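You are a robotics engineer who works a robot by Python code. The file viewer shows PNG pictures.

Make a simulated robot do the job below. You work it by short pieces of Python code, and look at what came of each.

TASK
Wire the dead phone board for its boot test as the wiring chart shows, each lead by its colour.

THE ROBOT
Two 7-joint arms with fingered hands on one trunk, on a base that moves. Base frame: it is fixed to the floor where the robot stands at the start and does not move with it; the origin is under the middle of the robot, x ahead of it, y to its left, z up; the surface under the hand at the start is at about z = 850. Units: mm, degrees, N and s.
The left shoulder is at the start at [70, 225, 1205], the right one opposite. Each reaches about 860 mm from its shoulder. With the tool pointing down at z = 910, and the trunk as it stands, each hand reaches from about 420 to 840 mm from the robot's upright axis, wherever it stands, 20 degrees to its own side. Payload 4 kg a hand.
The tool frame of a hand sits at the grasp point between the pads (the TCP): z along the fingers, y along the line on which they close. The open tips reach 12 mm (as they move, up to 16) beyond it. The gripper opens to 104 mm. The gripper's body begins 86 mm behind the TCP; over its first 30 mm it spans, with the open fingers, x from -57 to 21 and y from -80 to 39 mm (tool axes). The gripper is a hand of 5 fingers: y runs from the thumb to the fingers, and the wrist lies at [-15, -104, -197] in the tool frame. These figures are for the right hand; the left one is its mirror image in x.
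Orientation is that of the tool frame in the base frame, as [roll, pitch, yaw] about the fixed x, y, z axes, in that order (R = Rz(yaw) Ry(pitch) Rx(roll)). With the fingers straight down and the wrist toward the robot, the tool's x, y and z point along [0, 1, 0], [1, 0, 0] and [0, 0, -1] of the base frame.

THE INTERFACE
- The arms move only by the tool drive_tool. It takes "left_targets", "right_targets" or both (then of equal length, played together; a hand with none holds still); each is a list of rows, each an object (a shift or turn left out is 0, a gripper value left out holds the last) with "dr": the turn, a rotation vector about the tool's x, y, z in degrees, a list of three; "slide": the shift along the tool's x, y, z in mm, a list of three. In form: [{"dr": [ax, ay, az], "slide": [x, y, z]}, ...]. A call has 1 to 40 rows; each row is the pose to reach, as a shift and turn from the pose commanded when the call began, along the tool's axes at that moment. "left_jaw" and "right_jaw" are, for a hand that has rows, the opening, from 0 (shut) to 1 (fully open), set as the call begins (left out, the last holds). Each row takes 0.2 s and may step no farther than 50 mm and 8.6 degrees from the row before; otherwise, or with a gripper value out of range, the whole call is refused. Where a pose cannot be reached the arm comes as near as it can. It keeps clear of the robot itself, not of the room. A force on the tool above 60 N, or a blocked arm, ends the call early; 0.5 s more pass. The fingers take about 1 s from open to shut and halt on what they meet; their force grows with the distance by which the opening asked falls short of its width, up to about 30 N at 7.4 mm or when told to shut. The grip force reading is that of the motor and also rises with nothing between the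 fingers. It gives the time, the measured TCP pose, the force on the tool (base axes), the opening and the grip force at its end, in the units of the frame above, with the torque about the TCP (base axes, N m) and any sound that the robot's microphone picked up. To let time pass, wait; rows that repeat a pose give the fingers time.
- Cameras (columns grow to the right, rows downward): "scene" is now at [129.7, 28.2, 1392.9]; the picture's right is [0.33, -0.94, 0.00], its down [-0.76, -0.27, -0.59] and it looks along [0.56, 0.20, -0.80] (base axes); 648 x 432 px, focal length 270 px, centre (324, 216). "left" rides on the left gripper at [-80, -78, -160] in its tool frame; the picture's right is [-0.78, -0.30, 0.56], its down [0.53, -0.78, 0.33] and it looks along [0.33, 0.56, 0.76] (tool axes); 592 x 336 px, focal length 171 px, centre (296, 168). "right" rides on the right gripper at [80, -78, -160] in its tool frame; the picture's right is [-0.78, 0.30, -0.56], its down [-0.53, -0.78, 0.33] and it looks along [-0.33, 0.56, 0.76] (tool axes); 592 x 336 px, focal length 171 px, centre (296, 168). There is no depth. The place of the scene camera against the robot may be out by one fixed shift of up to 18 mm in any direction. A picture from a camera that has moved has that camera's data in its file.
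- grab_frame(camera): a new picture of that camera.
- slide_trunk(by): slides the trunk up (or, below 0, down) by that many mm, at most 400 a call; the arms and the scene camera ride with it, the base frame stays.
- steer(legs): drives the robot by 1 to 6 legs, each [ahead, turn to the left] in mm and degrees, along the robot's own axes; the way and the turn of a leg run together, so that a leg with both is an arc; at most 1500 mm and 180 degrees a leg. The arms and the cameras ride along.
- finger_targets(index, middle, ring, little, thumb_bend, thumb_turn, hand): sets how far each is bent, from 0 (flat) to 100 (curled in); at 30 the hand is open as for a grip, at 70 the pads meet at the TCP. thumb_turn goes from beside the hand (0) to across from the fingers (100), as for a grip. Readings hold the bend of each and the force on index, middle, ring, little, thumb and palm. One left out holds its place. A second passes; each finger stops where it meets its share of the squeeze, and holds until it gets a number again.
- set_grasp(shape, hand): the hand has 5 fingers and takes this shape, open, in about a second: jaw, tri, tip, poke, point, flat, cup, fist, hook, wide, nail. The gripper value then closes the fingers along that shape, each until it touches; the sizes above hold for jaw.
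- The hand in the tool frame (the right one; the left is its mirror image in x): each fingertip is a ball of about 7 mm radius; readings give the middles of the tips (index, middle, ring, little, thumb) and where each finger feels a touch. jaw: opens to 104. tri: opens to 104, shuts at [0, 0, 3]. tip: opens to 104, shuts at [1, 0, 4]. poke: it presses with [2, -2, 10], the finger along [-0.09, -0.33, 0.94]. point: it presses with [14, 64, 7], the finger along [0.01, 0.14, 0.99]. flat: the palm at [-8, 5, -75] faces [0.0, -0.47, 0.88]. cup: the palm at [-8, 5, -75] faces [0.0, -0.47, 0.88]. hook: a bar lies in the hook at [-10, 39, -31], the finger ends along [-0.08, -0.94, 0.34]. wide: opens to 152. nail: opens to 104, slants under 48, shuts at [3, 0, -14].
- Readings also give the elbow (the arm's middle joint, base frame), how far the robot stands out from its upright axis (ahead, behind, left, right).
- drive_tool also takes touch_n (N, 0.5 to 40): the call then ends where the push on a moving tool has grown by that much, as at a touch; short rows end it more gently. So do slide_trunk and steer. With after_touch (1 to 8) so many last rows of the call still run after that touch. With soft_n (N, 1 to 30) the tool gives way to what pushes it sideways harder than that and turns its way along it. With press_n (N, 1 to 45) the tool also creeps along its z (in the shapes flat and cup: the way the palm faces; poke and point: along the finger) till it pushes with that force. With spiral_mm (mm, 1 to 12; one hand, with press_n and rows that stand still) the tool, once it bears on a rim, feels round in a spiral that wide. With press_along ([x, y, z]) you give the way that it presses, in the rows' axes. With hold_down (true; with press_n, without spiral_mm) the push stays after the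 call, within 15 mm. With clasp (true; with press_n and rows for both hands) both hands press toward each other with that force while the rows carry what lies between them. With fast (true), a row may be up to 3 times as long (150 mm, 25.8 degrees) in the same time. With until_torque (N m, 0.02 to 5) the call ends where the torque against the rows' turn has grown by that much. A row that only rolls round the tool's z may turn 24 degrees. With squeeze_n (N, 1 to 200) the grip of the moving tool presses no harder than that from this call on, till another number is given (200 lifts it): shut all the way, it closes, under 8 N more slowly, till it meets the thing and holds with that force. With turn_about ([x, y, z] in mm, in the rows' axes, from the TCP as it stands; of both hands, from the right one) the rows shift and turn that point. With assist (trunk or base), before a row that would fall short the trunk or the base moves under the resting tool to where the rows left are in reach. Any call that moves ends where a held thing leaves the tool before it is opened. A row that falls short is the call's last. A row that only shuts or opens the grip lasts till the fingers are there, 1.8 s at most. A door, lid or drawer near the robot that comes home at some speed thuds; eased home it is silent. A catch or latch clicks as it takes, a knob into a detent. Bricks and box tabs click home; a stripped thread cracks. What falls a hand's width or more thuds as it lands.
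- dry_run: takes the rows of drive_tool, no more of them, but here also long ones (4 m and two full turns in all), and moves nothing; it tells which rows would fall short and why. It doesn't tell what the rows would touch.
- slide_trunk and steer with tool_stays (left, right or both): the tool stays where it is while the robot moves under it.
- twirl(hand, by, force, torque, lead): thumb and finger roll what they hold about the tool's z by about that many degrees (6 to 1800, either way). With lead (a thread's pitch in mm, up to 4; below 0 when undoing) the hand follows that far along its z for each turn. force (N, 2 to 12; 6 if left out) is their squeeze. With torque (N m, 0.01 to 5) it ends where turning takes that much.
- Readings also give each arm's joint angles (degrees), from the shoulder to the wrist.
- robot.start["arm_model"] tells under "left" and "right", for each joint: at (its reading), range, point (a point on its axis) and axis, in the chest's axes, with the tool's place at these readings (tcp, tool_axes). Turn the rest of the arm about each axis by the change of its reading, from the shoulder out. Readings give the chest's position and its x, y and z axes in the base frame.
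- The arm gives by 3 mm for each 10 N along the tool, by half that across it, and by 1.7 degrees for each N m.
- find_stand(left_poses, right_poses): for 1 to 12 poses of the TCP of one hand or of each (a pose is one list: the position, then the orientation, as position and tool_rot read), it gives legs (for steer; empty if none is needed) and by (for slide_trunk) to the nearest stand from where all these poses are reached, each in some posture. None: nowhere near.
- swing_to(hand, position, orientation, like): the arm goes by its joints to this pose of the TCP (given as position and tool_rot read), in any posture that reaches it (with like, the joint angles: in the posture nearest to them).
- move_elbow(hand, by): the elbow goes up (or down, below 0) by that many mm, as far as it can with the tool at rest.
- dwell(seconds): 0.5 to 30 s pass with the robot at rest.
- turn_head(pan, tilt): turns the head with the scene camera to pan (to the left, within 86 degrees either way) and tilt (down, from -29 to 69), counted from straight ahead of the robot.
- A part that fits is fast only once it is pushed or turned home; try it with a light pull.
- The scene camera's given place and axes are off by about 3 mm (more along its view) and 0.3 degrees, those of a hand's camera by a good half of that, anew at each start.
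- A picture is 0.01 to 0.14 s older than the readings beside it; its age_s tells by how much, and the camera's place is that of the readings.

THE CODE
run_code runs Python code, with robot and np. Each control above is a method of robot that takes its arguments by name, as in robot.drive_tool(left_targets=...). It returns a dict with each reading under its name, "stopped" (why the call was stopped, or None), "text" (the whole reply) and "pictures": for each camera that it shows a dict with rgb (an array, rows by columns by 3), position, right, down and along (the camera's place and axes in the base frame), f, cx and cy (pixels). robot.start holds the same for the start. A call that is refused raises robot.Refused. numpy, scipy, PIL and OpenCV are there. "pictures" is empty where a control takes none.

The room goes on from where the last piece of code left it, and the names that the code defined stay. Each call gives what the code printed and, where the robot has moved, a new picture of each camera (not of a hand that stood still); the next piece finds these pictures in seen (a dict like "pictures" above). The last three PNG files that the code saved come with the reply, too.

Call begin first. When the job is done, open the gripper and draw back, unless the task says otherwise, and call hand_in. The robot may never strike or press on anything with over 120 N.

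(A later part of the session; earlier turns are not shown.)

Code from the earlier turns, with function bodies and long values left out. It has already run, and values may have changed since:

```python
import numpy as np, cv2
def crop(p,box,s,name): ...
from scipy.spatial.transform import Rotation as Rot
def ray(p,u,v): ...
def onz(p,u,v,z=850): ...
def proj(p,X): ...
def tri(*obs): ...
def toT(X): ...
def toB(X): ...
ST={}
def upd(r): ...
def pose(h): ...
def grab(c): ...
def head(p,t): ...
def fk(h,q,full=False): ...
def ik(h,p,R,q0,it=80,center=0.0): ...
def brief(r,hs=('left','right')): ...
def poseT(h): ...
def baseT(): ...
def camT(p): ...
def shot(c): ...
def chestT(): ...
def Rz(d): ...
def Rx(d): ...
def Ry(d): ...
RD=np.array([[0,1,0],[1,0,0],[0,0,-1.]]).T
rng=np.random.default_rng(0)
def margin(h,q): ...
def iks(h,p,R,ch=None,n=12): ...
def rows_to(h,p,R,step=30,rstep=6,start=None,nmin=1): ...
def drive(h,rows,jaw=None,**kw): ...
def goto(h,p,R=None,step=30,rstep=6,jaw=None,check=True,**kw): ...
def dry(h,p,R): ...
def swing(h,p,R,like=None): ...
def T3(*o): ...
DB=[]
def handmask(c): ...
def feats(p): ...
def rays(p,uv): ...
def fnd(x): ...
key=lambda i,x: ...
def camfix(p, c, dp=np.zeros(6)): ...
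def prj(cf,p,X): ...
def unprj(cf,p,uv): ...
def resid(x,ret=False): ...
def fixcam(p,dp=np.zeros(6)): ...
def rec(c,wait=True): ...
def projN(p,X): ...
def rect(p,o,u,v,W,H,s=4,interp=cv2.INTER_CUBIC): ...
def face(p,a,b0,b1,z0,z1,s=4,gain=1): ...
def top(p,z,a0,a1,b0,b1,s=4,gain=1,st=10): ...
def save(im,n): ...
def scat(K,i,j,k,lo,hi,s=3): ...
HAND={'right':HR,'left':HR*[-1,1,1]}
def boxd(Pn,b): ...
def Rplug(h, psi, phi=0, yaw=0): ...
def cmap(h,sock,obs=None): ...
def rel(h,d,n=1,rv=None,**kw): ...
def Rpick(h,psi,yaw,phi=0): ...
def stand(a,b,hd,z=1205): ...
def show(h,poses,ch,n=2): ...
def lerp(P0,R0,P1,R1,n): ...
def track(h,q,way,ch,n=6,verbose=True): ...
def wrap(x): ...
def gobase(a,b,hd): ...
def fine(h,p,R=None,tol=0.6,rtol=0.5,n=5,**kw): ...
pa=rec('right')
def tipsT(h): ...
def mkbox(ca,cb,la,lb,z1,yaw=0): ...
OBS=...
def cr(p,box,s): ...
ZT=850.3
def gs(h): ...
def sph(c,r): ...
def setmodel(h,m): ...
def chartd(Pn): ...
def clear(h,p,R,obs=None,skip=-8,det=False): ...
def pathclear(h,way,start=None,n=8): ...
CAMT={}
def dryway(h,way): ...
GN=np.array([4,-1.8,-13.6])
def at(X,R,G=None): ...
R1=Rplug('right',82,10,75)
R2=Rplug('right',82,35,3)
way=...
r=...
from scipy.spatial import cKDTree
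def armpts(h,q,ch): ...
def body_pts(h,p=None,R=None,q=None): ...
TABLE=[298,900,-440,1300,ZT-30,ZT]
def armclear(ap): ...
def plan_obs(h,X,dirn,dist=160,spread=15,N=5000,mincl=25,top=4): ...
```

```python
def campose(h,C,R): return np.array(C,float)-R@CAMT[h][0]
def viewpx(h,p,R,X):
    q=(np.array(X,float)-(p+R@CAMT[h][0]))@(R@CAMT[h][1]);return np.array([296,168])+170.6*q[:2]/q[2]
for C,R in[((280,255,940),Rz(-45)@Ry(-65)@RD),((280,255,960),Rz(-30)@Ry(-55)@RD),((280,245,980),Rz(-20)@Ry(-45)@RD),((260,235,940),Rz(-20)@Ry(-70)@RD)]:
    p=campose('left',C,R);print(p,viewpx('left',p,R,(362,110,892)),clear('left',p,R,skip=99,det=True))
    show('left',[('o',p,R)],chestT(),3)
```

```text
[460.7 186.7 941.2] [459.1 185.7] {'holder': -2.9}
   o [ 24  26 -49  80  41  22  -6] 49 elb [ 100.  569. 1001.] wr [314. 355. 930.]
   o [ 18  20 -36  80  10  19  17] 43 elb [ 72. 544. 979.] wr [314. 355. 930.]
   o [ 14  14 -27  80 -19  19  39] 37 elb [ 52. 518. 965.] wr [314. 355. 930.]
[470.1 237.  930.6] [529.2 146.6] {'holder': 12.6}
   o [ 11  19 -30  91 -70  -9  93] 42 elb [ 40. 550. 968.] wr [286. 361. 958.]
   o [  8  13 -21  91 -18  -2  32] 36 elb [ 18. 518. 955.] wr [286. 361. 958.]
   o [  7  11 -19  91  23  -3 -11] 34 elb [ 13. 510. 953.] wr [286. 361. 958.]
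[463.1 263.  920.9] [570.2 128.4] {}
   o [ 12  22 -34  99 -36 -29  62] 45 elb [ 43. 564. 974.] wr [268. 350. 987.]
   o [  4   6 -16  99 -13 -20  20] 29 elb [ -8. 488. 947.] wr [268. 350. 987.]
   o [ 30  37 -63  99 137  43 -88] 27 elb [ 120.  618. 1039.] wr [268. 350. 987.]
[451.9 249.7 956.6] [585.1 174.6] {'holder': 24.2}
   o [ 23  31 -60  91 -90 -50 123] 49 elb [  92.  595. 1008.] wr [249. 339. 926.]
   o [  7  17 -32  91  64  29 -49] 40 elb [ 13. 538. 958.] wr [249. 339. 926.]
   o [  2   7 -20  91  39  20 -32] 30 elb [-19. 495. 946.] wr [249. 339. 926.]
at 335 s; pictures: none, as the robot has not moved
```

```python
Ro=Rz(-38)@Ry(-60)@RD;po=campose('left',(275,240,965),Ro)
print(po,viewpx('left',po,Ro,(362,110,892)),clear('left',po,Ro,skip=99,det=True))
oh,oa=body_pts('right');print(cKDTree(oh).query(HAND['left']@Ro.T+po)[0].min())
way=[('hi',np.array([440,330,1130.]),Ro),('o',po,Ro)]
pathclear('left',way);dryway('left',way)
goto('left',way[0][1],Ro);brief(ST,['left'])
r=goto('left',po,Ro,step=20);brief(r,['left'])
pl=rec('left');pr=rec('right',False)
def zoomat(p,X,w=40,h=30,s=10,marks=(),gain=1):
    c=np.round(projN(p,np.array(X,float))[0]).astype(int);box=(c[0]-w,c[1]-h,c[0]+w,c[1]+h)
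    im=cr(p,box,s);im=(255*(im/255.)**(1/gain)).astype(np.uint8).copy()
    for u in range(-(-box[0]//10)*10,box[2],10):cv2.line(im,((u-box[0])*s,0),((u-box[0])*s,8),(0,255,255));cv2.putText(im,str(u),((u-box[0])*s-12,20),0,0.4,(0,255,255))
    for v in range(-(-box[1]//10)*10,box[3],10):cv2.line(im,(0,(v-box[1])*s),(8,(v-box[1])*s),(0,255,255));cv2.putText(im,str(v),(10,(v-box[1])*s+4),0,0.4,(0,255,255))
    for m in marks:
        q=((projN(p,np.atleast_2d(m))[0]-box[:2])*s*16).astype(np.int32)
        if len(q)==1:cv2.circle(im,tuple(q[0].tolist()),32,(0,255,0),-1,cv2.LINE_AA,4)
        else:cv2.polylines(im,[q],False,(0,255,0),1,cv2.LINE_AA,4)
    print('zoom',p['cam'],'origin',box[:2],'scale',s)
    return im
save(np.hstack([zoomat(pl,(355,110,892)),zoomat(pr,(345,110,892))]),'a.png')
```

```text
[462.2 194.6 950.9] [482.5 198.6] {}
109.61279837822003
  clear hi {}
  clear o {}
left hand would fall short: row 2 (row 2: joint 1, 2 at its end (1 is at the shoulder); short by 170.0 mm and 0.0 degrees; another posture of the arm reaches the last pose; with assist the robot looks for a place from which the rows are in reach)

t=338 stop=None
 left p=[ 439.5  330.7 1129.6] rpy=[120.    0.   51.8] F=[-0.6  0.7 -0.3] gap=11.0 ff=[0.0, 0.1, 0.0, 0.0, 0.0, 0.0] q=[-67 123  33 120 -58 -54 149]
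goto left stop None err [-19.2 103.5 134.3] 0.0
t=340 stop=None
 left p=[ 443.1  298.1 1085.2] rpy=[120.  -0.  52.] F=[-0.8 -0.   0.1] gap=11.0 ff=[0.1, 0.0, 0.0, 0.0, 0.0, 0.0] q=[-66 146  17 115 -50 -76 160]
zoom left origin (np.int64(587), np.int64(241)) scale 10
zoom right origin (np.int64(237), np.int64(157)) scale 10
at 340 s; pictures: scene, left, a.png
```

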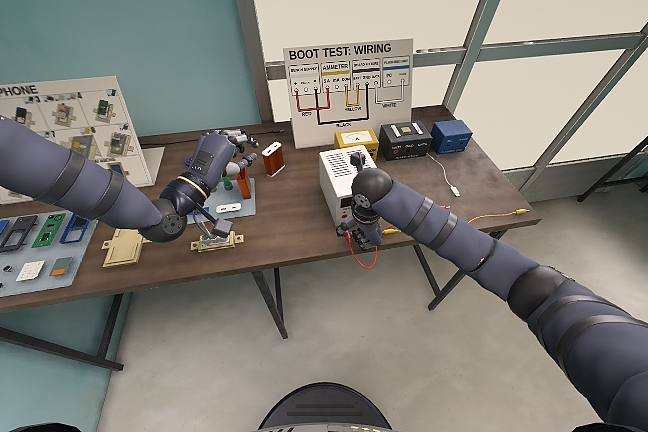

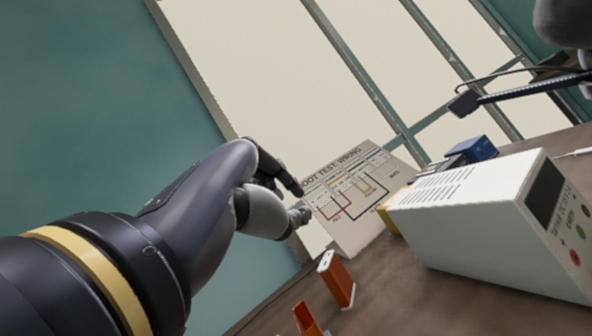

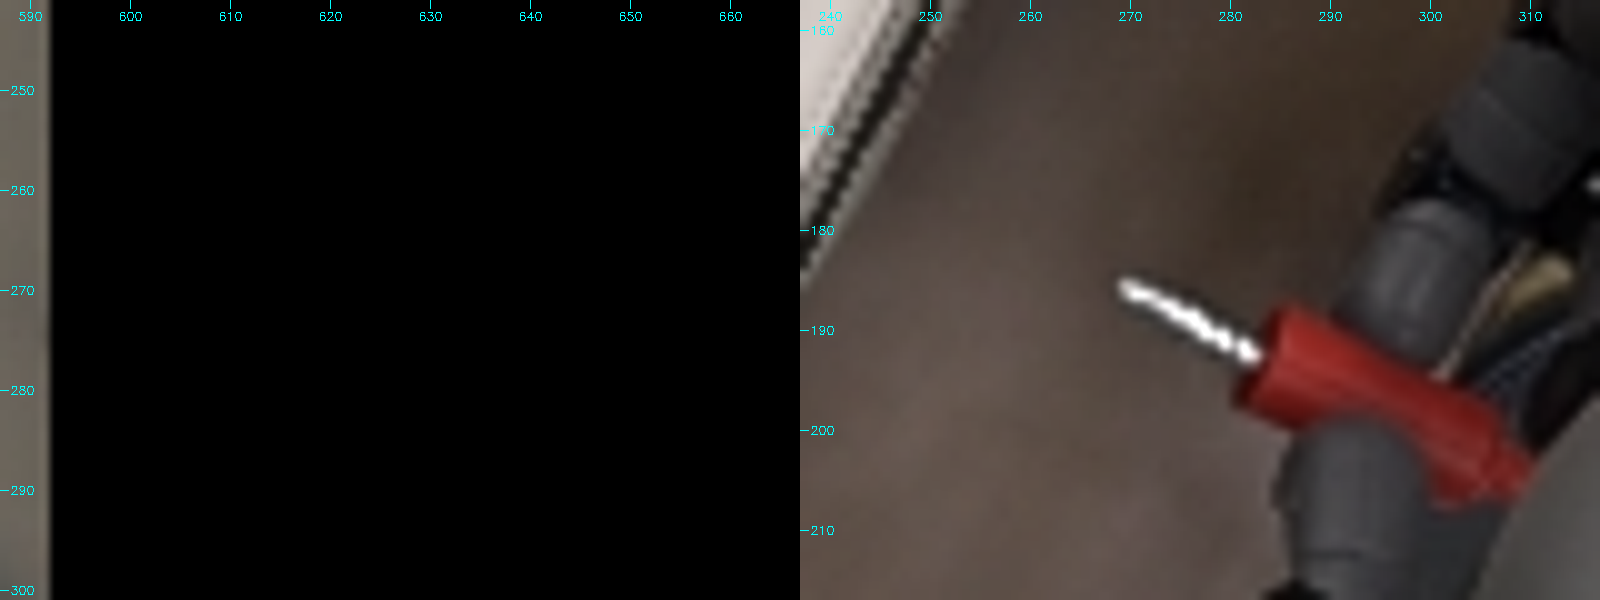

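```python
def dryway(h,way,must=True):
    p0,R0=poseT(h);rows=[dict(slide=(R0.T@(np.array(p)-p0)).tolist(),dr=np.degrees(Rot.from_matrix(R0.T@R).as_rotvec()).tolist()) for _,p,R in way]
    t=robot.dry_run(**{h+'_targets':rows})['text'].split('right fingertips')[0].split('left fingertips')[0]
    ok=t.startswith('every row')
    if not ok:
        print(t)
        if must:raise RuntimeError('out of reach')
    return ok
goto('left',(400,420,1200),Rz(-20)@Ry(-45)@RD)
Rs=Rz(-20)@Ry(-45)@RD;ps0=np.array([430,400,1150.])
qs=iks('left',ps0,Rs)
for q in qs:print(np.round(q))
qq=min(qs,key=lambda q:abs(q-[20,25,-40,100,0,-40,40]).sum())
r=swing('left',ps0,Rs,qq);brief(r,['left'])
way=[('hi',np.array([450,260,1060.]),Ro),('o',po,Ro)]
pathclear('left',way);dryway('left',way)
```

```text
[ 13.  41.  -5. 133.  20. -53.  29.]
[ 23.  64. -26. 133.   9. -47.  60.]
[  14.   47.   -8.  132. -162.   52. -144.]
t=346 stop=None
 left p=[ 431.2  399.8 1150.2] rpy=[135.1   0.1  69.7] F=[-0.3 -0.5  0. ] gap=11.0 ff=[0.0, 0.0, 0.1, 0.0, 0.1, 0.0] q=[ 29  68 -33 132   7 -46  66]
  clear hi {}
  clear o {}
at 347 s; pictures: scene, left
```

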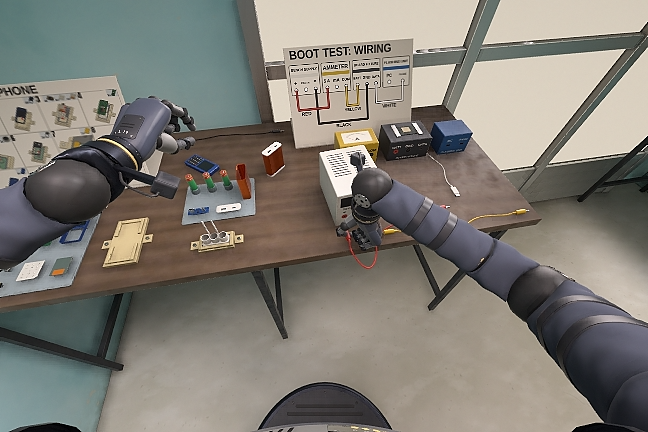

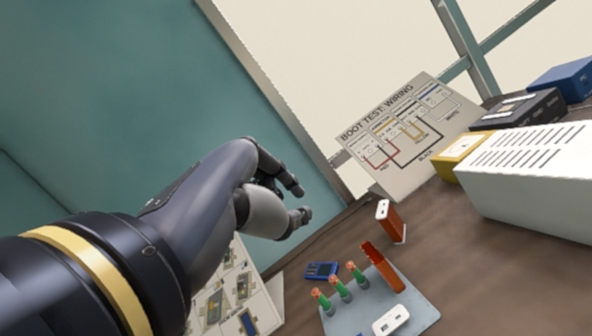

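```python
def run(h,way,step=20,rstep=5,mincl=4,**kw):
    P_,R_=poseT(h)
    for nm,p,R in way:
        L=lerp(P_,R_,p,R,8);c=[clear(h,a,b) for a,b in L];i=int(np.argmin(c))
        if c[i]<mincl:raise RuntimeError('too close %s %s'%(nm,clear(h,*L[i],det=True)))
        P_,R_=p,R
    dryway(h,way)
    for nm,p,R in way:
        r=goto(h,np.array(p,float),R,step=step,rstep=rstep,**kw)
        if r['stopped']:raise RuntimeError(r['stopped'])
    return r
r=run('left',way);brief(r,['left']);print(toT(r['left_elbow']))
pl=rec('left');pr=rec('right',False)
save(np.hstack([zoomat(pl,(355,110,892),45,35),]),'a.png')
```

```text
t=351 stop=None
 left p=[461.7 193.7 949.8] rpy=[120.2   0.1  52.3] F=[ 0.5 -0.4  0. ] gap=11.0 ff=[0.0, 0.1, 0.0, 0.1, 0.0, 0.1] q=[ 11  12 -24  89 -39   5  55]
[ 36.  513.5 955. ]
zoom left origin (np.int64(451), np.int64(166)) scale 10
at 352 s; pictures: scene, left, a.png
```

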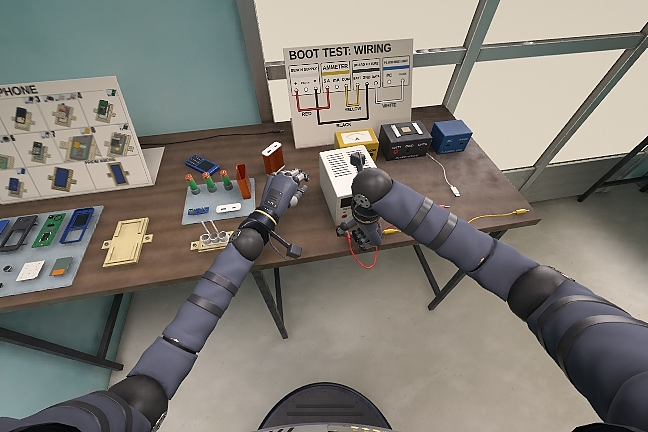

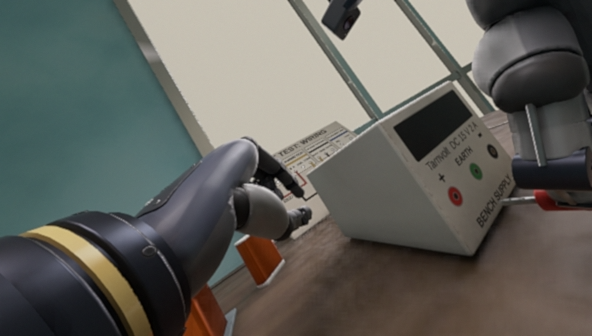

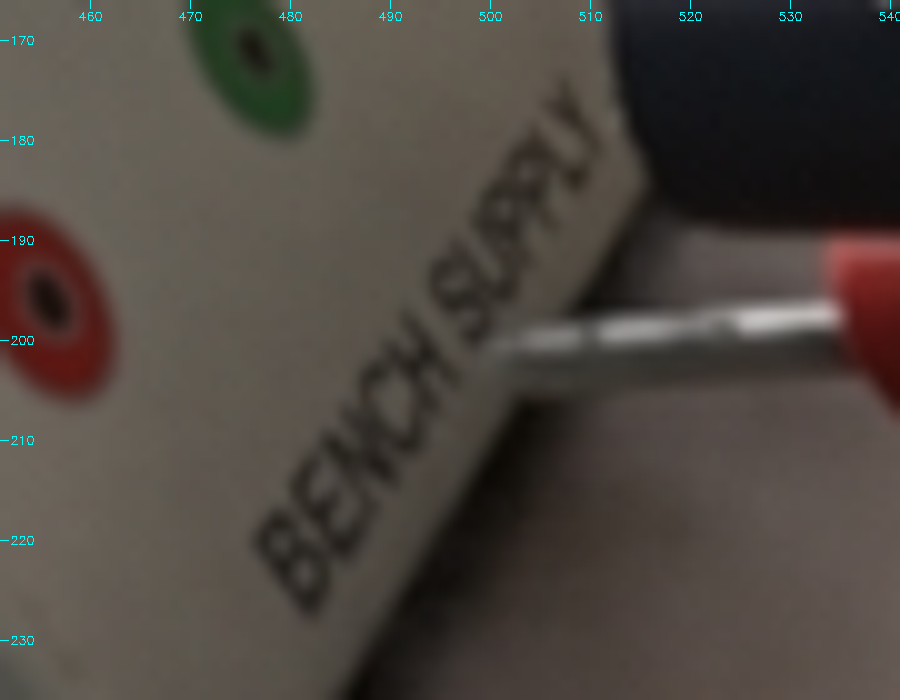

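```python
def toolcam(p,h):
    t,R=p['tools'][h];q=dict(p);q['position']=R.T@(p['position']-t)
    for k in('right','down','along'):q[k]=R.T@p[k]
    return q
def axisfit(h,views):
    # views: (pic, tip_px, other axis px); result in the tool frame: tip, unit direction
    N=[];obs=[]
    for p,a,b in views:
        q=toolcam(p,h);n=np.cross(ray(q,*a)[1],ray(q,*b)[1]);N.append(n/np.linalg.norm(n));obs.append((q,*a))
    d=np.linalg.svd(np.array(N))[2][-1];tip,e=tri(*obs)
    if d@(tip-GN)<0:d=-d
    print('tip',tip,'res',e,'dir',np.round(d*100,1),'psi %.1f side %.1f'%(np.degrees(np.arctan2(d[0],d[2])),np.degrees(np.arcsin(d[1]))))
    return tip,d
def cylmarks(p,A,B,r):
    d=(B-A)/np.linalg.norm(B-A);n=np.cross(d,A-p['position']);n/=np.linalg.norm(n);m=np.cross(d,n);t=np.linspace(0,2*np.pi,24)[:,None]
    return [np.array([A+s*r*n,B+s*r*n]) for s in(1,-1)]+[C+r*(np.cos(t)*n+np.sin(t)*m) for C in(A,B)]
def plugW(h,p=None):
    t,R=p['tools'][h] if p else poseT(h);return t+R@PL[h][0],R@PL[h][1]
def plugmarks(p,h):
    T,d=plugW(h,p);return cylmarks(p,T,T-16*d,2)[:3]+cylmarks(p,T-16*d,T-42*d,5.5)
PL={}
PL['right']=axisfit('right',[(pl,(499.5,203.2),(535,200.2)),(pr,(268.5,184.9),(304.1,203.0))])
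T,d=plugW('right');print(T,d*100)
save(np.hstack([zoomat(pl,T-18*d,55,35,8,plugmarks(pl,'right'),1.4),zoomat(pr,T-20*d,28,20,14,plugmarks(pr,'right'),1.4)]),'a.png')
save(zoomat(pl,(383,70,905),65,65,8,gain=1.4),'b.png')
```

```text
tip [31.3 -2.4 -7.9] res [0.7, 0.7] dir [98.4  0.3 18. ] psi 79.6 side 0.2
[353.4 112.4 891.5] [99.7  6.8 -3.3]
zoom left origin (np.int64(489), np.int64(165)) scale 8
zoom right origin (np.int64(258), np.int64(174)) scale 14
zoom left origin (np.int64(400), np.int64(100)) scale 8
at 352 s; pictures: a.png, b.png
```

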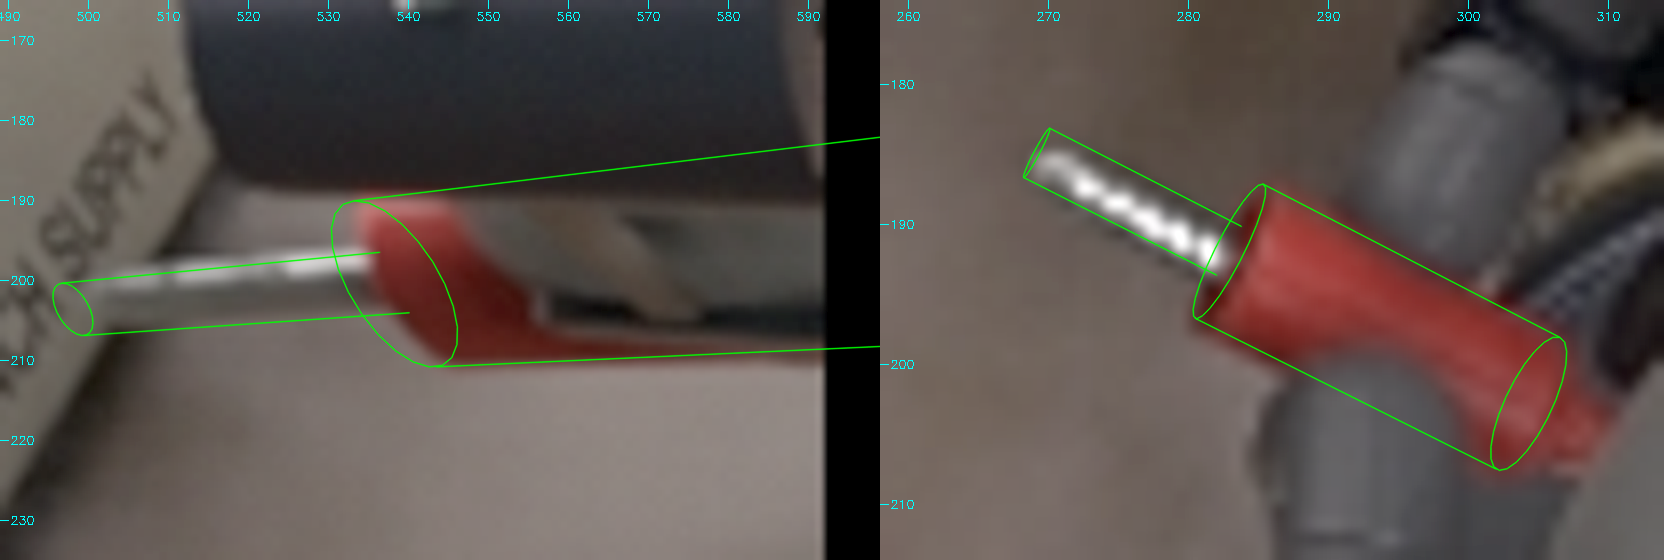

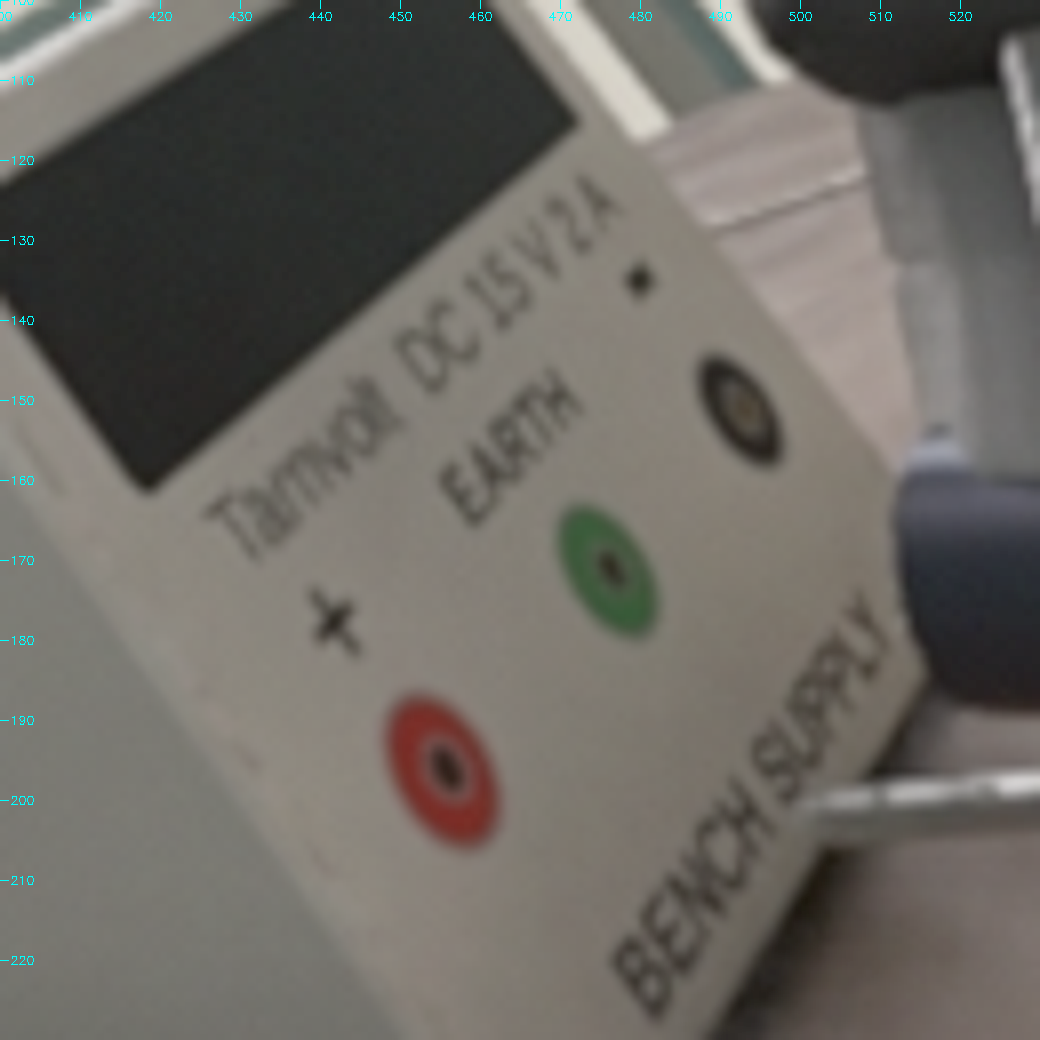

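```python
px=[(455.3,196.5),(476.1,171.3),(492.7,151.3)]
for z in(888,889,890,891,892):
    Q_=np.array([onz(pl,*u,z=z) for u in px]);print(z,Q_.ravel(),np.linalg.norm(Q_[0]-Q_[2]).round(1),np.degrees(np.arctan2(Q_[2,0]-Q_[0,0],Q_[0,1]-Q_[2,1])).round(1))
def onplane(p,u,v,P0,n):
    o,d=ray(p,u,v);return o+d*((np.array(P0)-o)@n)/(d@np.array(n))
up=projN(pa,np.array([384,107,892.]))[0];print(tri((pl,*px[0]),(pa,*up)))
up=projN(pa,np.array([384,66.5,895.3]))[0];print(tri((pl,*px[1]),(pa,*up)))
save(top(pr,977.5,370,440,140,0,7),'a.png')
```

```text
888 [388.9  92.8 888.  392.8  47.1 888.  396.5   2.  888. ] 91.2 4.8
889 [387.5  94.7 889.  391.3  49.5 889.  395.    5.  889. ] 90.0 4.8
890 [386.   96.5 890.  389.8  51.9 890.  393.4   8.  890. ] 88.9 4.8
891 [384.6  98.4 891.  388.3  54.4 891.  391.9  10.9 891. ] 87.7 4.8
892 [383.1 100.2 892.  386.8  56.8 892.  390.4  13.9 892. ] 86.6 4.8
(array([379.9, 107.6, 895.9]), [2.1, 2.1])
(array([382.3,  66.5, 896.1]), [1.3, 1.3])
at 352 s; pictures: a.png
```

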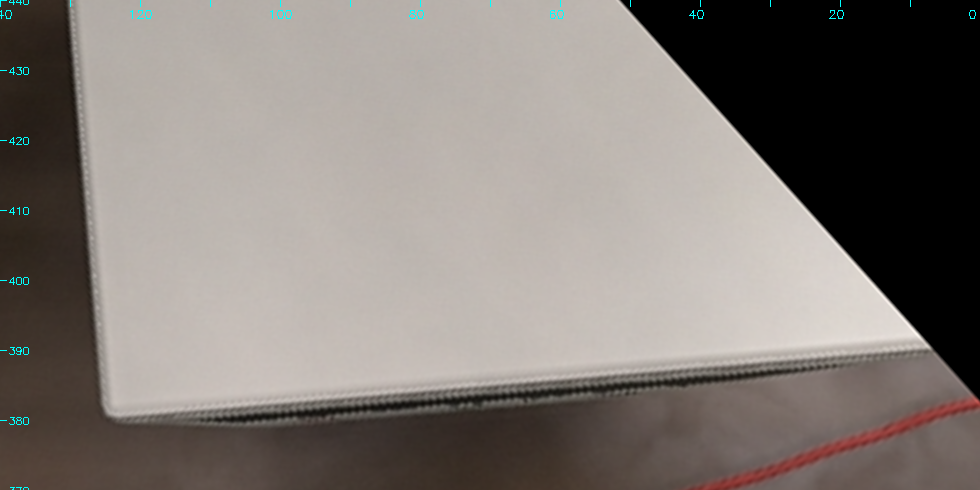

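```python
OBS['sup']=mkbox(468.8,69,169,130,978,4.8)
def rotmin(a,b):
    v=np.cross(a,b);s=np.linalg.norm(v)
    return np.eye(3) if s<1e-9 else Rot.from_rotvec(v/s*np.arctan2(s,a@b)).as_matrix()
def plugpose(h,tip,n,Rref=None):
    R0=poseT(h)[1] if Rref is None else Rref
    R=rotmin(R0@PL[h][1],np.array(n,float))@R0;return np.array(tip,float)-R@PL[h][0],R
def nvec(yaw): return np.array([np.cos(np.radians(yaw)),np.sin(np.radians(yaw)),0])
SP=np.array([380.7,103.7,893.8]);n=nvec(4.8)
p,R=plugpose('right',SP-7*n,n);print(clear('right',p,R,det=True),clear('right',p+23*n,R,det=True))
goto('right',p,R,step=8)
for i in range(3):
    print(fine('right',p,R,n=1))
pl1=rec('left')
rel('left',(-30,-25,45),4);pl2=rec('left');pr=rec('right',False)
T,d=plugW('right');print(T,d*100)
save(np.hstack([zoomat(q,SP-10*n,40,30,10,plugmarks(q,'right')+[SP],1.4) for q in(pl1,pl2)]),'a.png')
```

```text
{'sup': 23.4, 'tab': 21.8} {'sup': 0.4, 'tab': 21.8}
[ 0.8  1.4 -1.3]
[ 0.6  0.3 -0.4]
[-0.8 -0.1  0.5]
[373.  103.2 894.2] [99.6  8.6 -0. ]
zoom left origin (np.int64(430), np.int64(165)) scale 10
zoom left origin (np.int64(409), np.int64(230)) scale 10
at 357 s; pictures: scene, right, left, a.png
```

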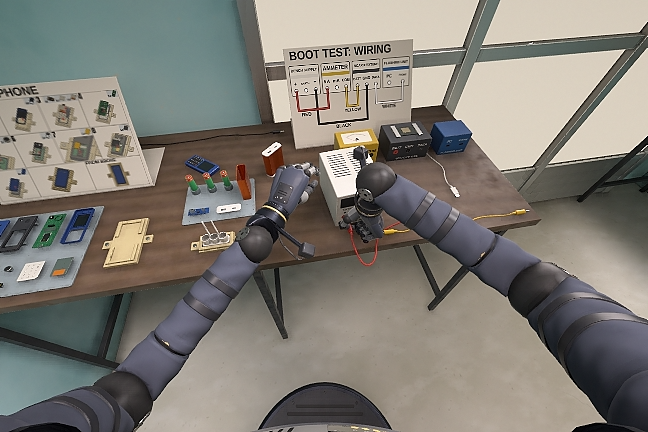

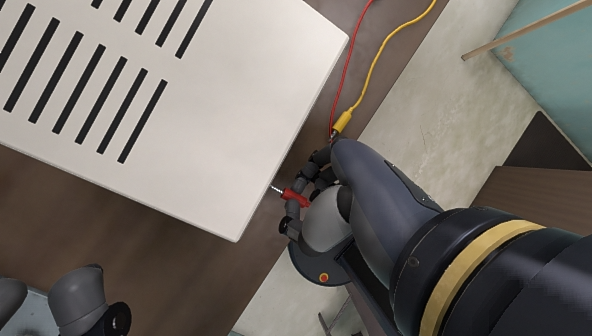

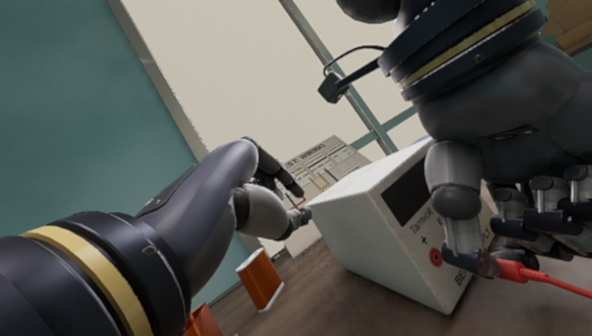

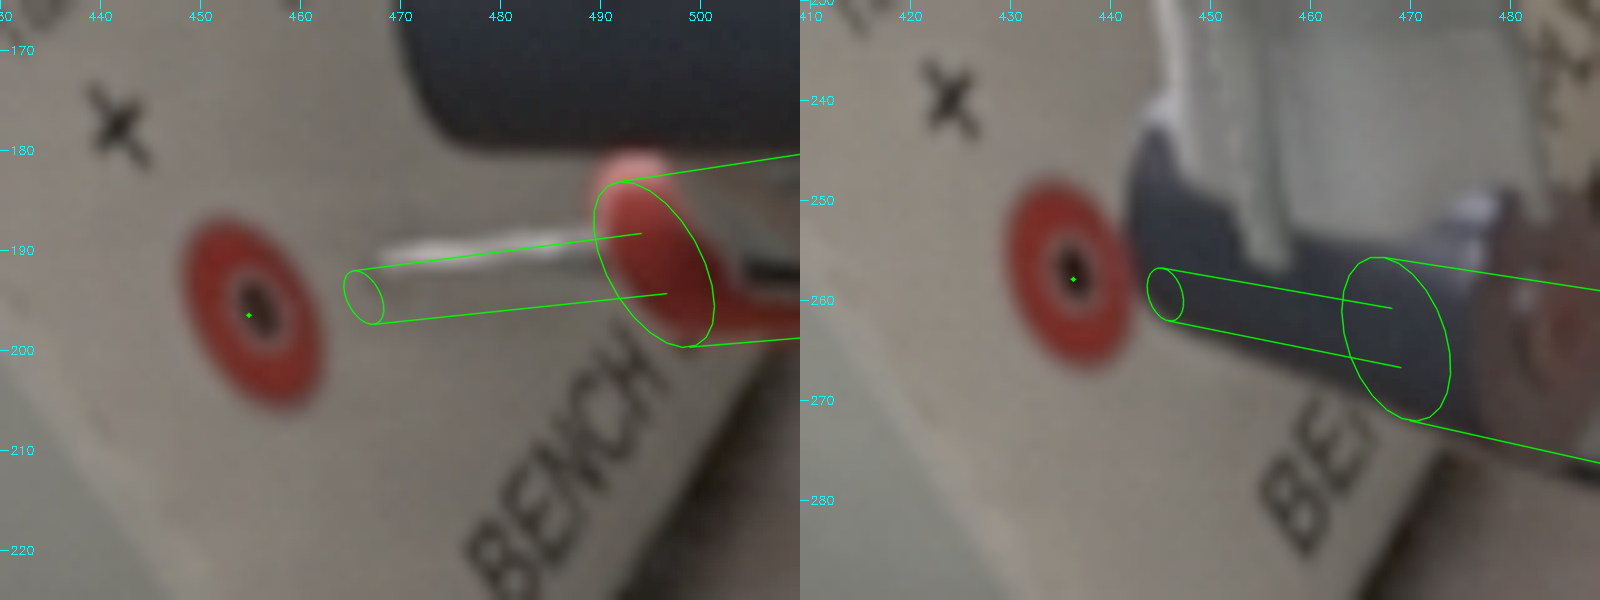

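```python
print(tri((pl1,455.4,196.4),(pl2,435.8,257.8)))
rel('left',(30,25,-45),4)
fine('right',p-[0,0,1.0],R,n=2)
def sb(r,h):
    T,d=plugW(h);print('t=%.0f'%r['t'],r['stopped'],'\n  tip',T,'F',toT(r[h+'_wrist_force']),'mean',toT(r[h+'_mean force']) if h+'_mean force' in r else '', 'ff',r[h+'_finger forces'],[l for l in r['text'].split('\n') if l.split(':')[0] not in r or 'sound' in l])
r=rel('right',n*12,12,touch_n=2.5);sb(r,'right')
pl1=rec('left')
save(zoomat(pl1,SP-10*n,40,30,10,plugmarks(pl1,'right')+[SP],1.4),'a.png')
```

```text
(array([380.1, 104.3, 894.3]), [0.3, 0.3])
t=362 None 
  tip [385.1 104.  891.7] F [-0.9 -0.6 -0.7] mean  ff [17.2, 0.0, 0.0, 0.0, 15.5, 0.1] []
zoom left origin (np.int64(432), np.int64(165)) scale 10
at 363 s; pictures: scene, right, left, a.png
```

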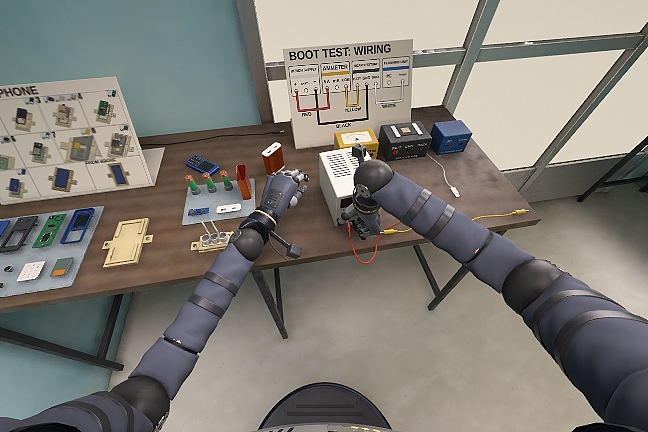

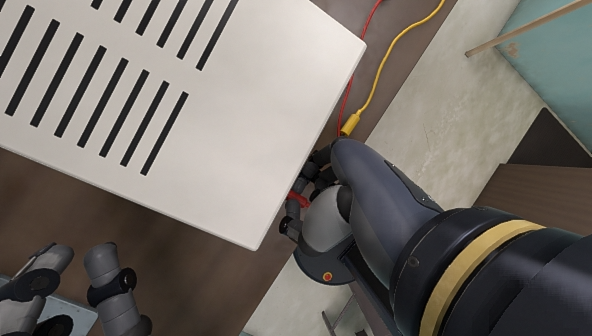

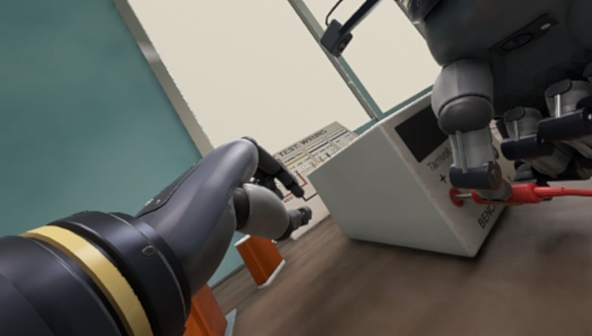

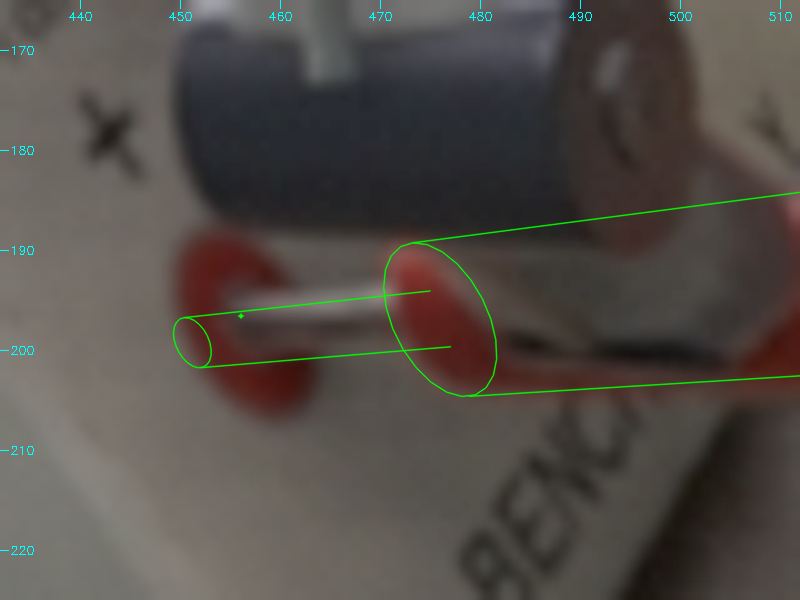

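```python
for i in range(5):
    r=rel('right',n*3+[0,0,0.4 if i==0 else 0],3,touch_n=10,hold=2);sb(r,'right')
    if r['stopped'] or -toT(r['right_wrist_force'])@n>12:break
pl1=rec('left')
save(zoomat(pl1,SP-10*n,40,30,10,plugmarks(pl1,'right')+[SP],1.4),'a.png')
```

```text
t=364 None 
  tip [386.9 103.2 893.8] F [-4.4 -1.1 -0.5] mean [-3.2 -0.6 -0.2] ff [16.6, 0.1, 0.1, 0.1, 15.3, 0.0] []
t=365 None 
  tip [389.1 104.4 892.6] F [-5.  -1.5 -0.1] mean [-6.  -1.4  0.1] ff [16.7, 0.1, 0.1, 0.0, 15.7, 0.0] []
t=366 None 
  tip [390.  104.2 892.8] F [-5.8 -1.1  1.2] mean [-5.7 -1.3  0.7] ff [16.2, 0.0, 0.0, 0.1, 16.2, 0.1] []
t=368 None 
  tip [391.2 104.1 893.6] F [-8.7 -0.8  1. ] mean [-9.6 -1.7  1.4] ff [16.1, 0.1, 0.0, 0.0, 16.6, 0.0] []
t=369 None 
  tip [393.9 103.7 893.4] F [-13.   -2.    1.6] mean [-12.9  -1.8   2.7] ff [16.2, 0.0, 0.1, 0.0, 17.3, 0.0] []
zoom left origin (np.int64(429), np.int64(166)) scale 10
at 369 s; pictures: scene, right, a.png
```

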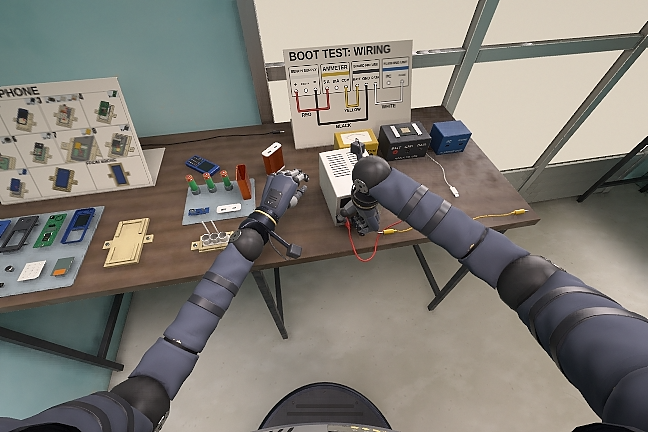

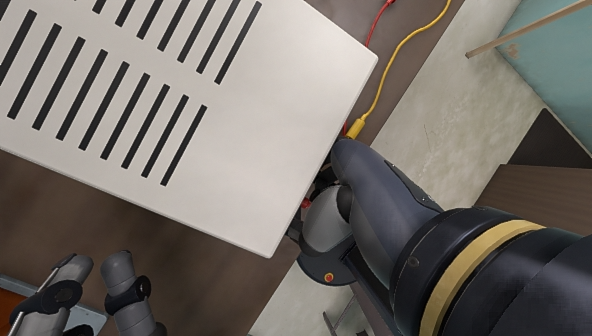

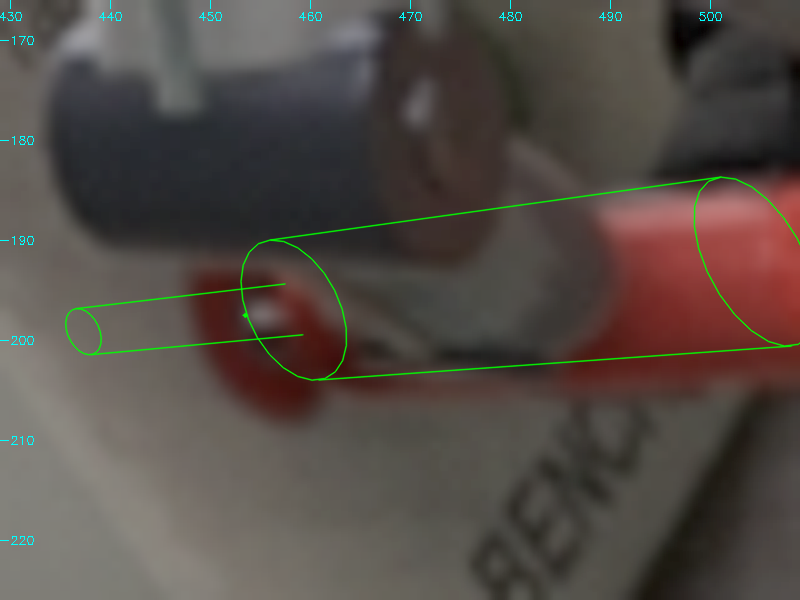

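```python
for i in range(4):
    r=rel('right',n*2.5,3,touch_n=10,hold=2);sb(r,'right');gs('right')
    if r['stopped'] or -toT(r['right_mean force'])@n>18:break
pl1=rec('left')
save(zoomat(pl1,SP-10*n,50,30,10,[SP],1.6),'a.png')
```

```text
t=371 None 
  tip [395.1 105.3 894.1] F [-16.3  -1.2   4.7] mean [-15.6  -1.9   5. ] ff [16.2, 0.0, 0.1, 0.0, 19.2, 0.0] []
  tips [4.5, 7.5, -13.8] [1.3, -11.5, -16.6] touch [[2.5, 4.0, -13.0], [0.7, -7.2, -15.3]] ff [16.2, 0.0, 0.1, 0.0, 19.2, 0.0] gap 5.3
t=372 None 
  tip [400.2 104.8 893.6] F [-15.3  -2.    4.3] mean [-13.9  -2.    3.7] ff [16.9, 0.0, 0.0, 0.0, 18.7, 0.0] []
  tips [4.5, 7.5, -13.8] [2.2, -12.7, -16.2] touch [[2.6, 4.4, -12.9], [1.4, -6.4, -14.9]] ff [16.9, 0.0, 0.0, 0.0, 18.7, 0.0] gap 5.8
t=373 None 
  tip [400.5 104.7 893.7] F [-16.3  -1.8   2.9] mean [-16.5  -2.3   2.8] ff [17.0, 0.0, 0.0, 0.0, 17.9, 0.1] []
  tips [4.5, 7.5, -13.8] [2.2, -12.7, -16.2] touch [[3.0, 4.7, -12.4], [1.8, -6.9, -14.1]] ff [17.0, 0.0, 0.0, 0.0, 17.9, 0.1] gap 5.8
t=374 None 
  tip [403.1 106.  893.2] F [-17.3  -1.    4.4] mean [-17.1  -1.1   4.1] ff [16.7, 0.0, 0.0, 0.1, 19.1, 0.0] []
  tips [4.5, 7.5, -13.8] [-1.4, -12.0, -15.9] touch [[3.5, 4.0, -13.3], [-1.2, -7.4, -15.2]] ff [16.7, 0.0, 0.0, 0.1, 19.1, 0.0] gap 6.1
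zoom left origin (np.int64(418), np.int64(169)) scale 10
at 375 s; pictures: scene, right, a.png
```

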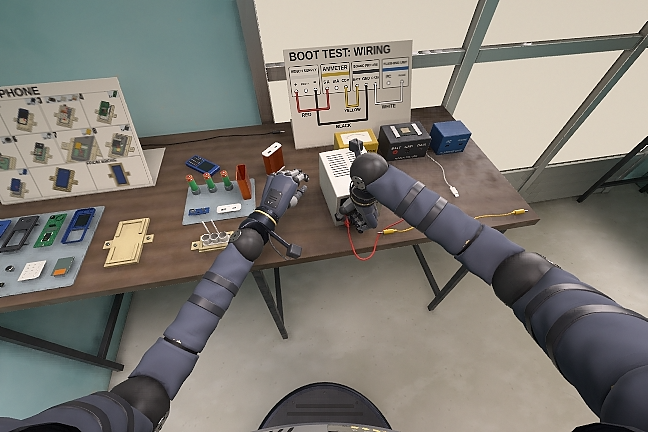

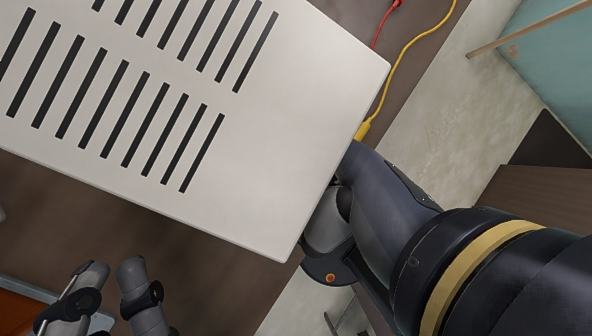

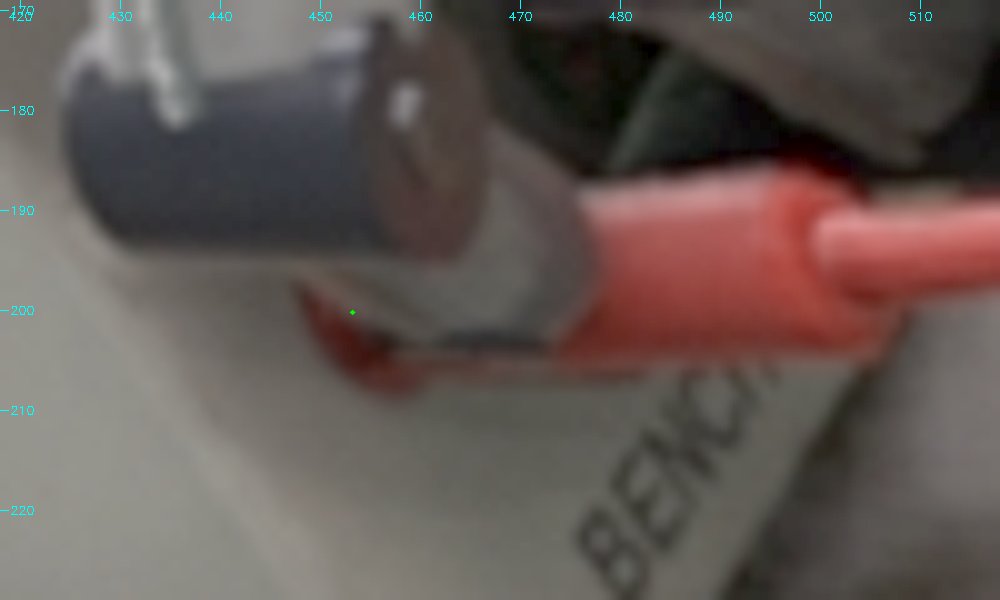

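```python
for i in range(5):
    F=-toT(ST['right_wrist_force'])@n
    if F<3:break
    r=rel('right',-n*min(5,F*0.3),2,hold=2);sb(r,'right')
r=drive('right',[{}]*4,jaw=0.2);gs('right')
p0,R0=poseT('right')
r=rel('right',-R0[:,2]*25-n*5,4);sb(r,'right')
r=rel('right',-R0[:,2]*40-n*25,4);sb(r,'right')
pl1=rec('left');pr=rec('right',False)
save(np.hstack([zoomat(pl1,SP-10*n,50,30,10,[SP],1.6),zoomat(pr,SP-10*n,30,30,10,[SP],1.6)]),'a.png')
save(top(pr,977.5,370,440,140,0,7),'b.png')
```

```text
t=376 None 
  tip [401.7 105.4 894. ] F [-10.   -1.5   3. ] mean [-9.2 -1.3  2.2] ff [16.3, 0.0, 0.0, 0.1, 17.1, 0.1] []
t=376 None 
  tip [400.8 105.8 892.7] F [-1.5 -0.2  1.8] mean [-3.1 -0.6  1.8] ff [16.1, 0.0, 0.1, 0.0, 16.6, 0.1] []
  tips [3.5, 18.2, -14.5] [2.1, -17.7, -14.4] touch [[3.1, 4.2, -12.9], [1.2, -6.4, -14.5]] ff [0.0, 0.0, 0.0, 0.0, 0.0, 0.1] gap 21.6
t=379 None 
  tip [394.2  90.2 912.7] F [0.4 0.5 0.5] mean  ff [0.1, 0.1, 0.1, 0.0, 0.1, 0.0] []
t=381 None 
  tip [363.6  63.4 943.5] F [-0.1 -0.4  0.3] mean  ff [0.0, 0.0, 0.0, 0.0, 0.0, 0.1] []
zoom left origin (np.int64(423), np.int64(167)) scale 10
zoom right origin (np.int64(218), np.int64(171)) scale 10
at 381 s; pictures: scene, right, a.png, b.png
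```

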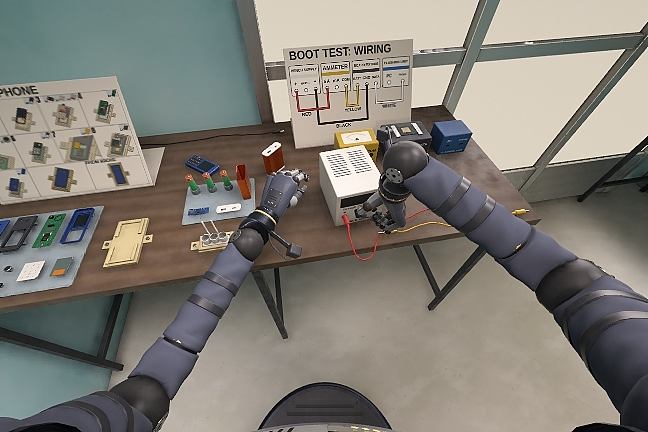

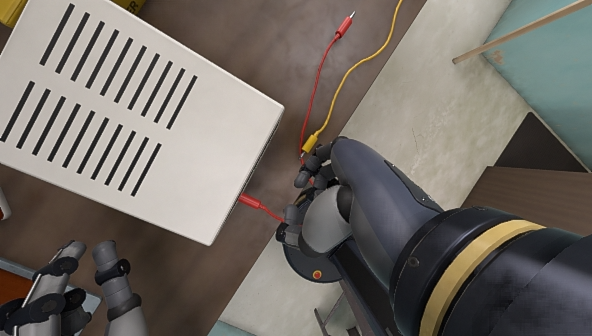

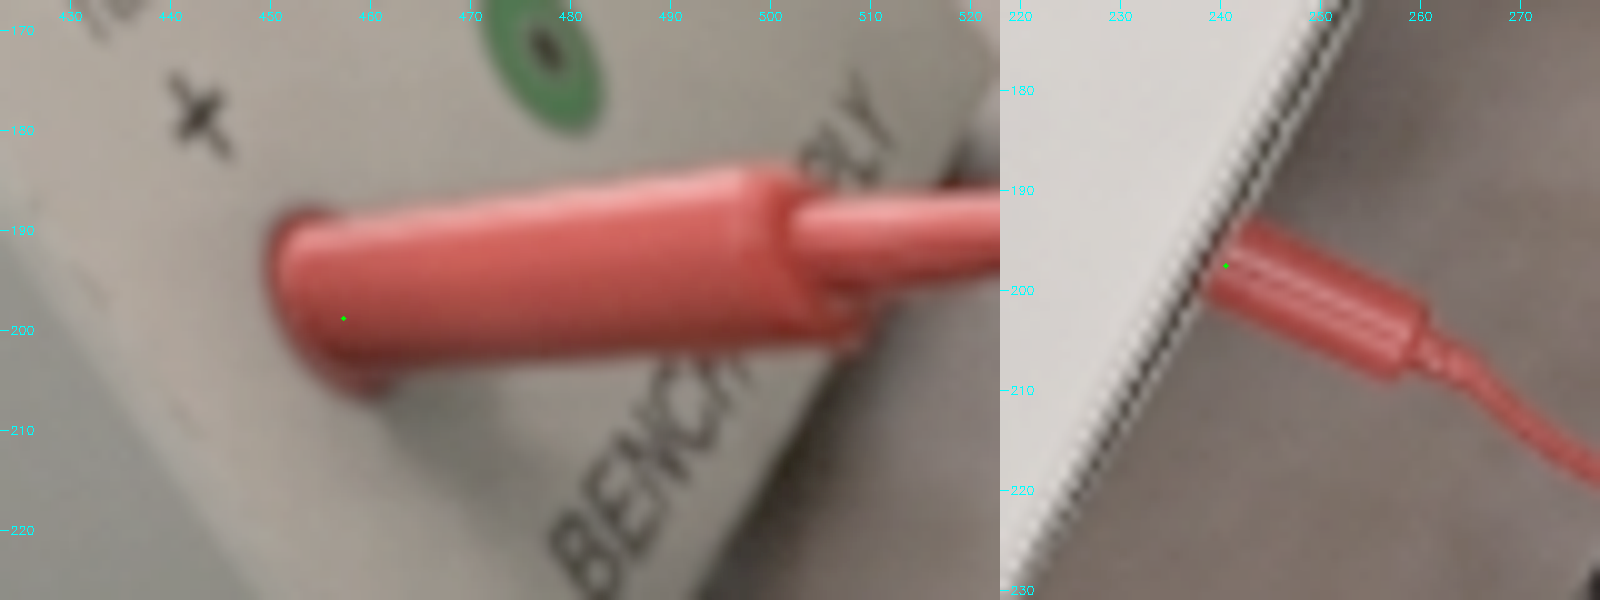

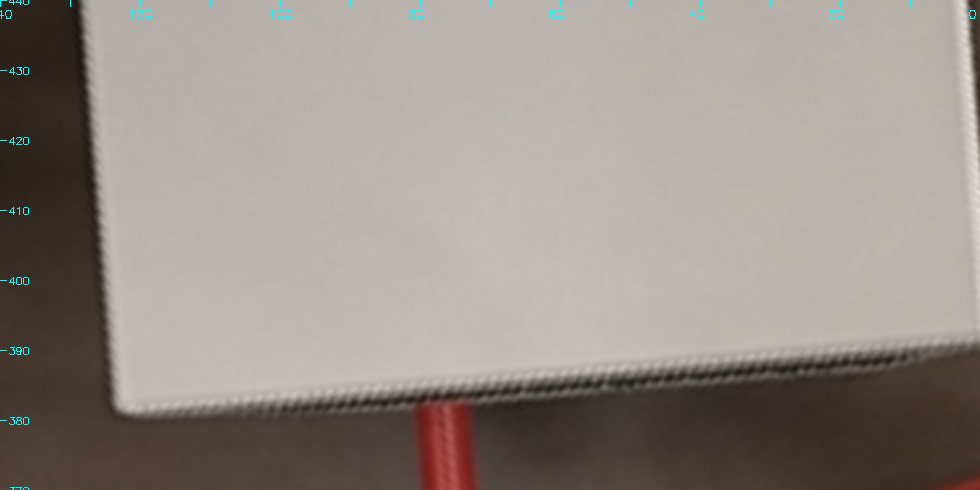

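```python
goto('right',(330,0,1020),Rplug('right',80,30,30))
goto('left',(440,280,1080),Ro)
goto('right',(420,-120,1060),Rz(20)@RD)
pr=rec('right');sc=rec('scene')
save(np.vstack([top(DB[0],932,590,740,90,-400,3),top(DB[7],932,590,740,90,-400,3),top(DB[18],932,590,740,90,-400,3)]),'a.png')
save(top(pr,855,250,480,150,-330,3),'b.png')
save(np.vstack([top(DB[0],851,680,800,250,-300,2.6),top(DB[20],851,680,800,250,-300,2.6),top(DB[11],851,680,800,250,-300,2.6)]),'c.png')
```

```text
at 389 s; pictures: scene, right, left, a.png, b.png, c.png
```

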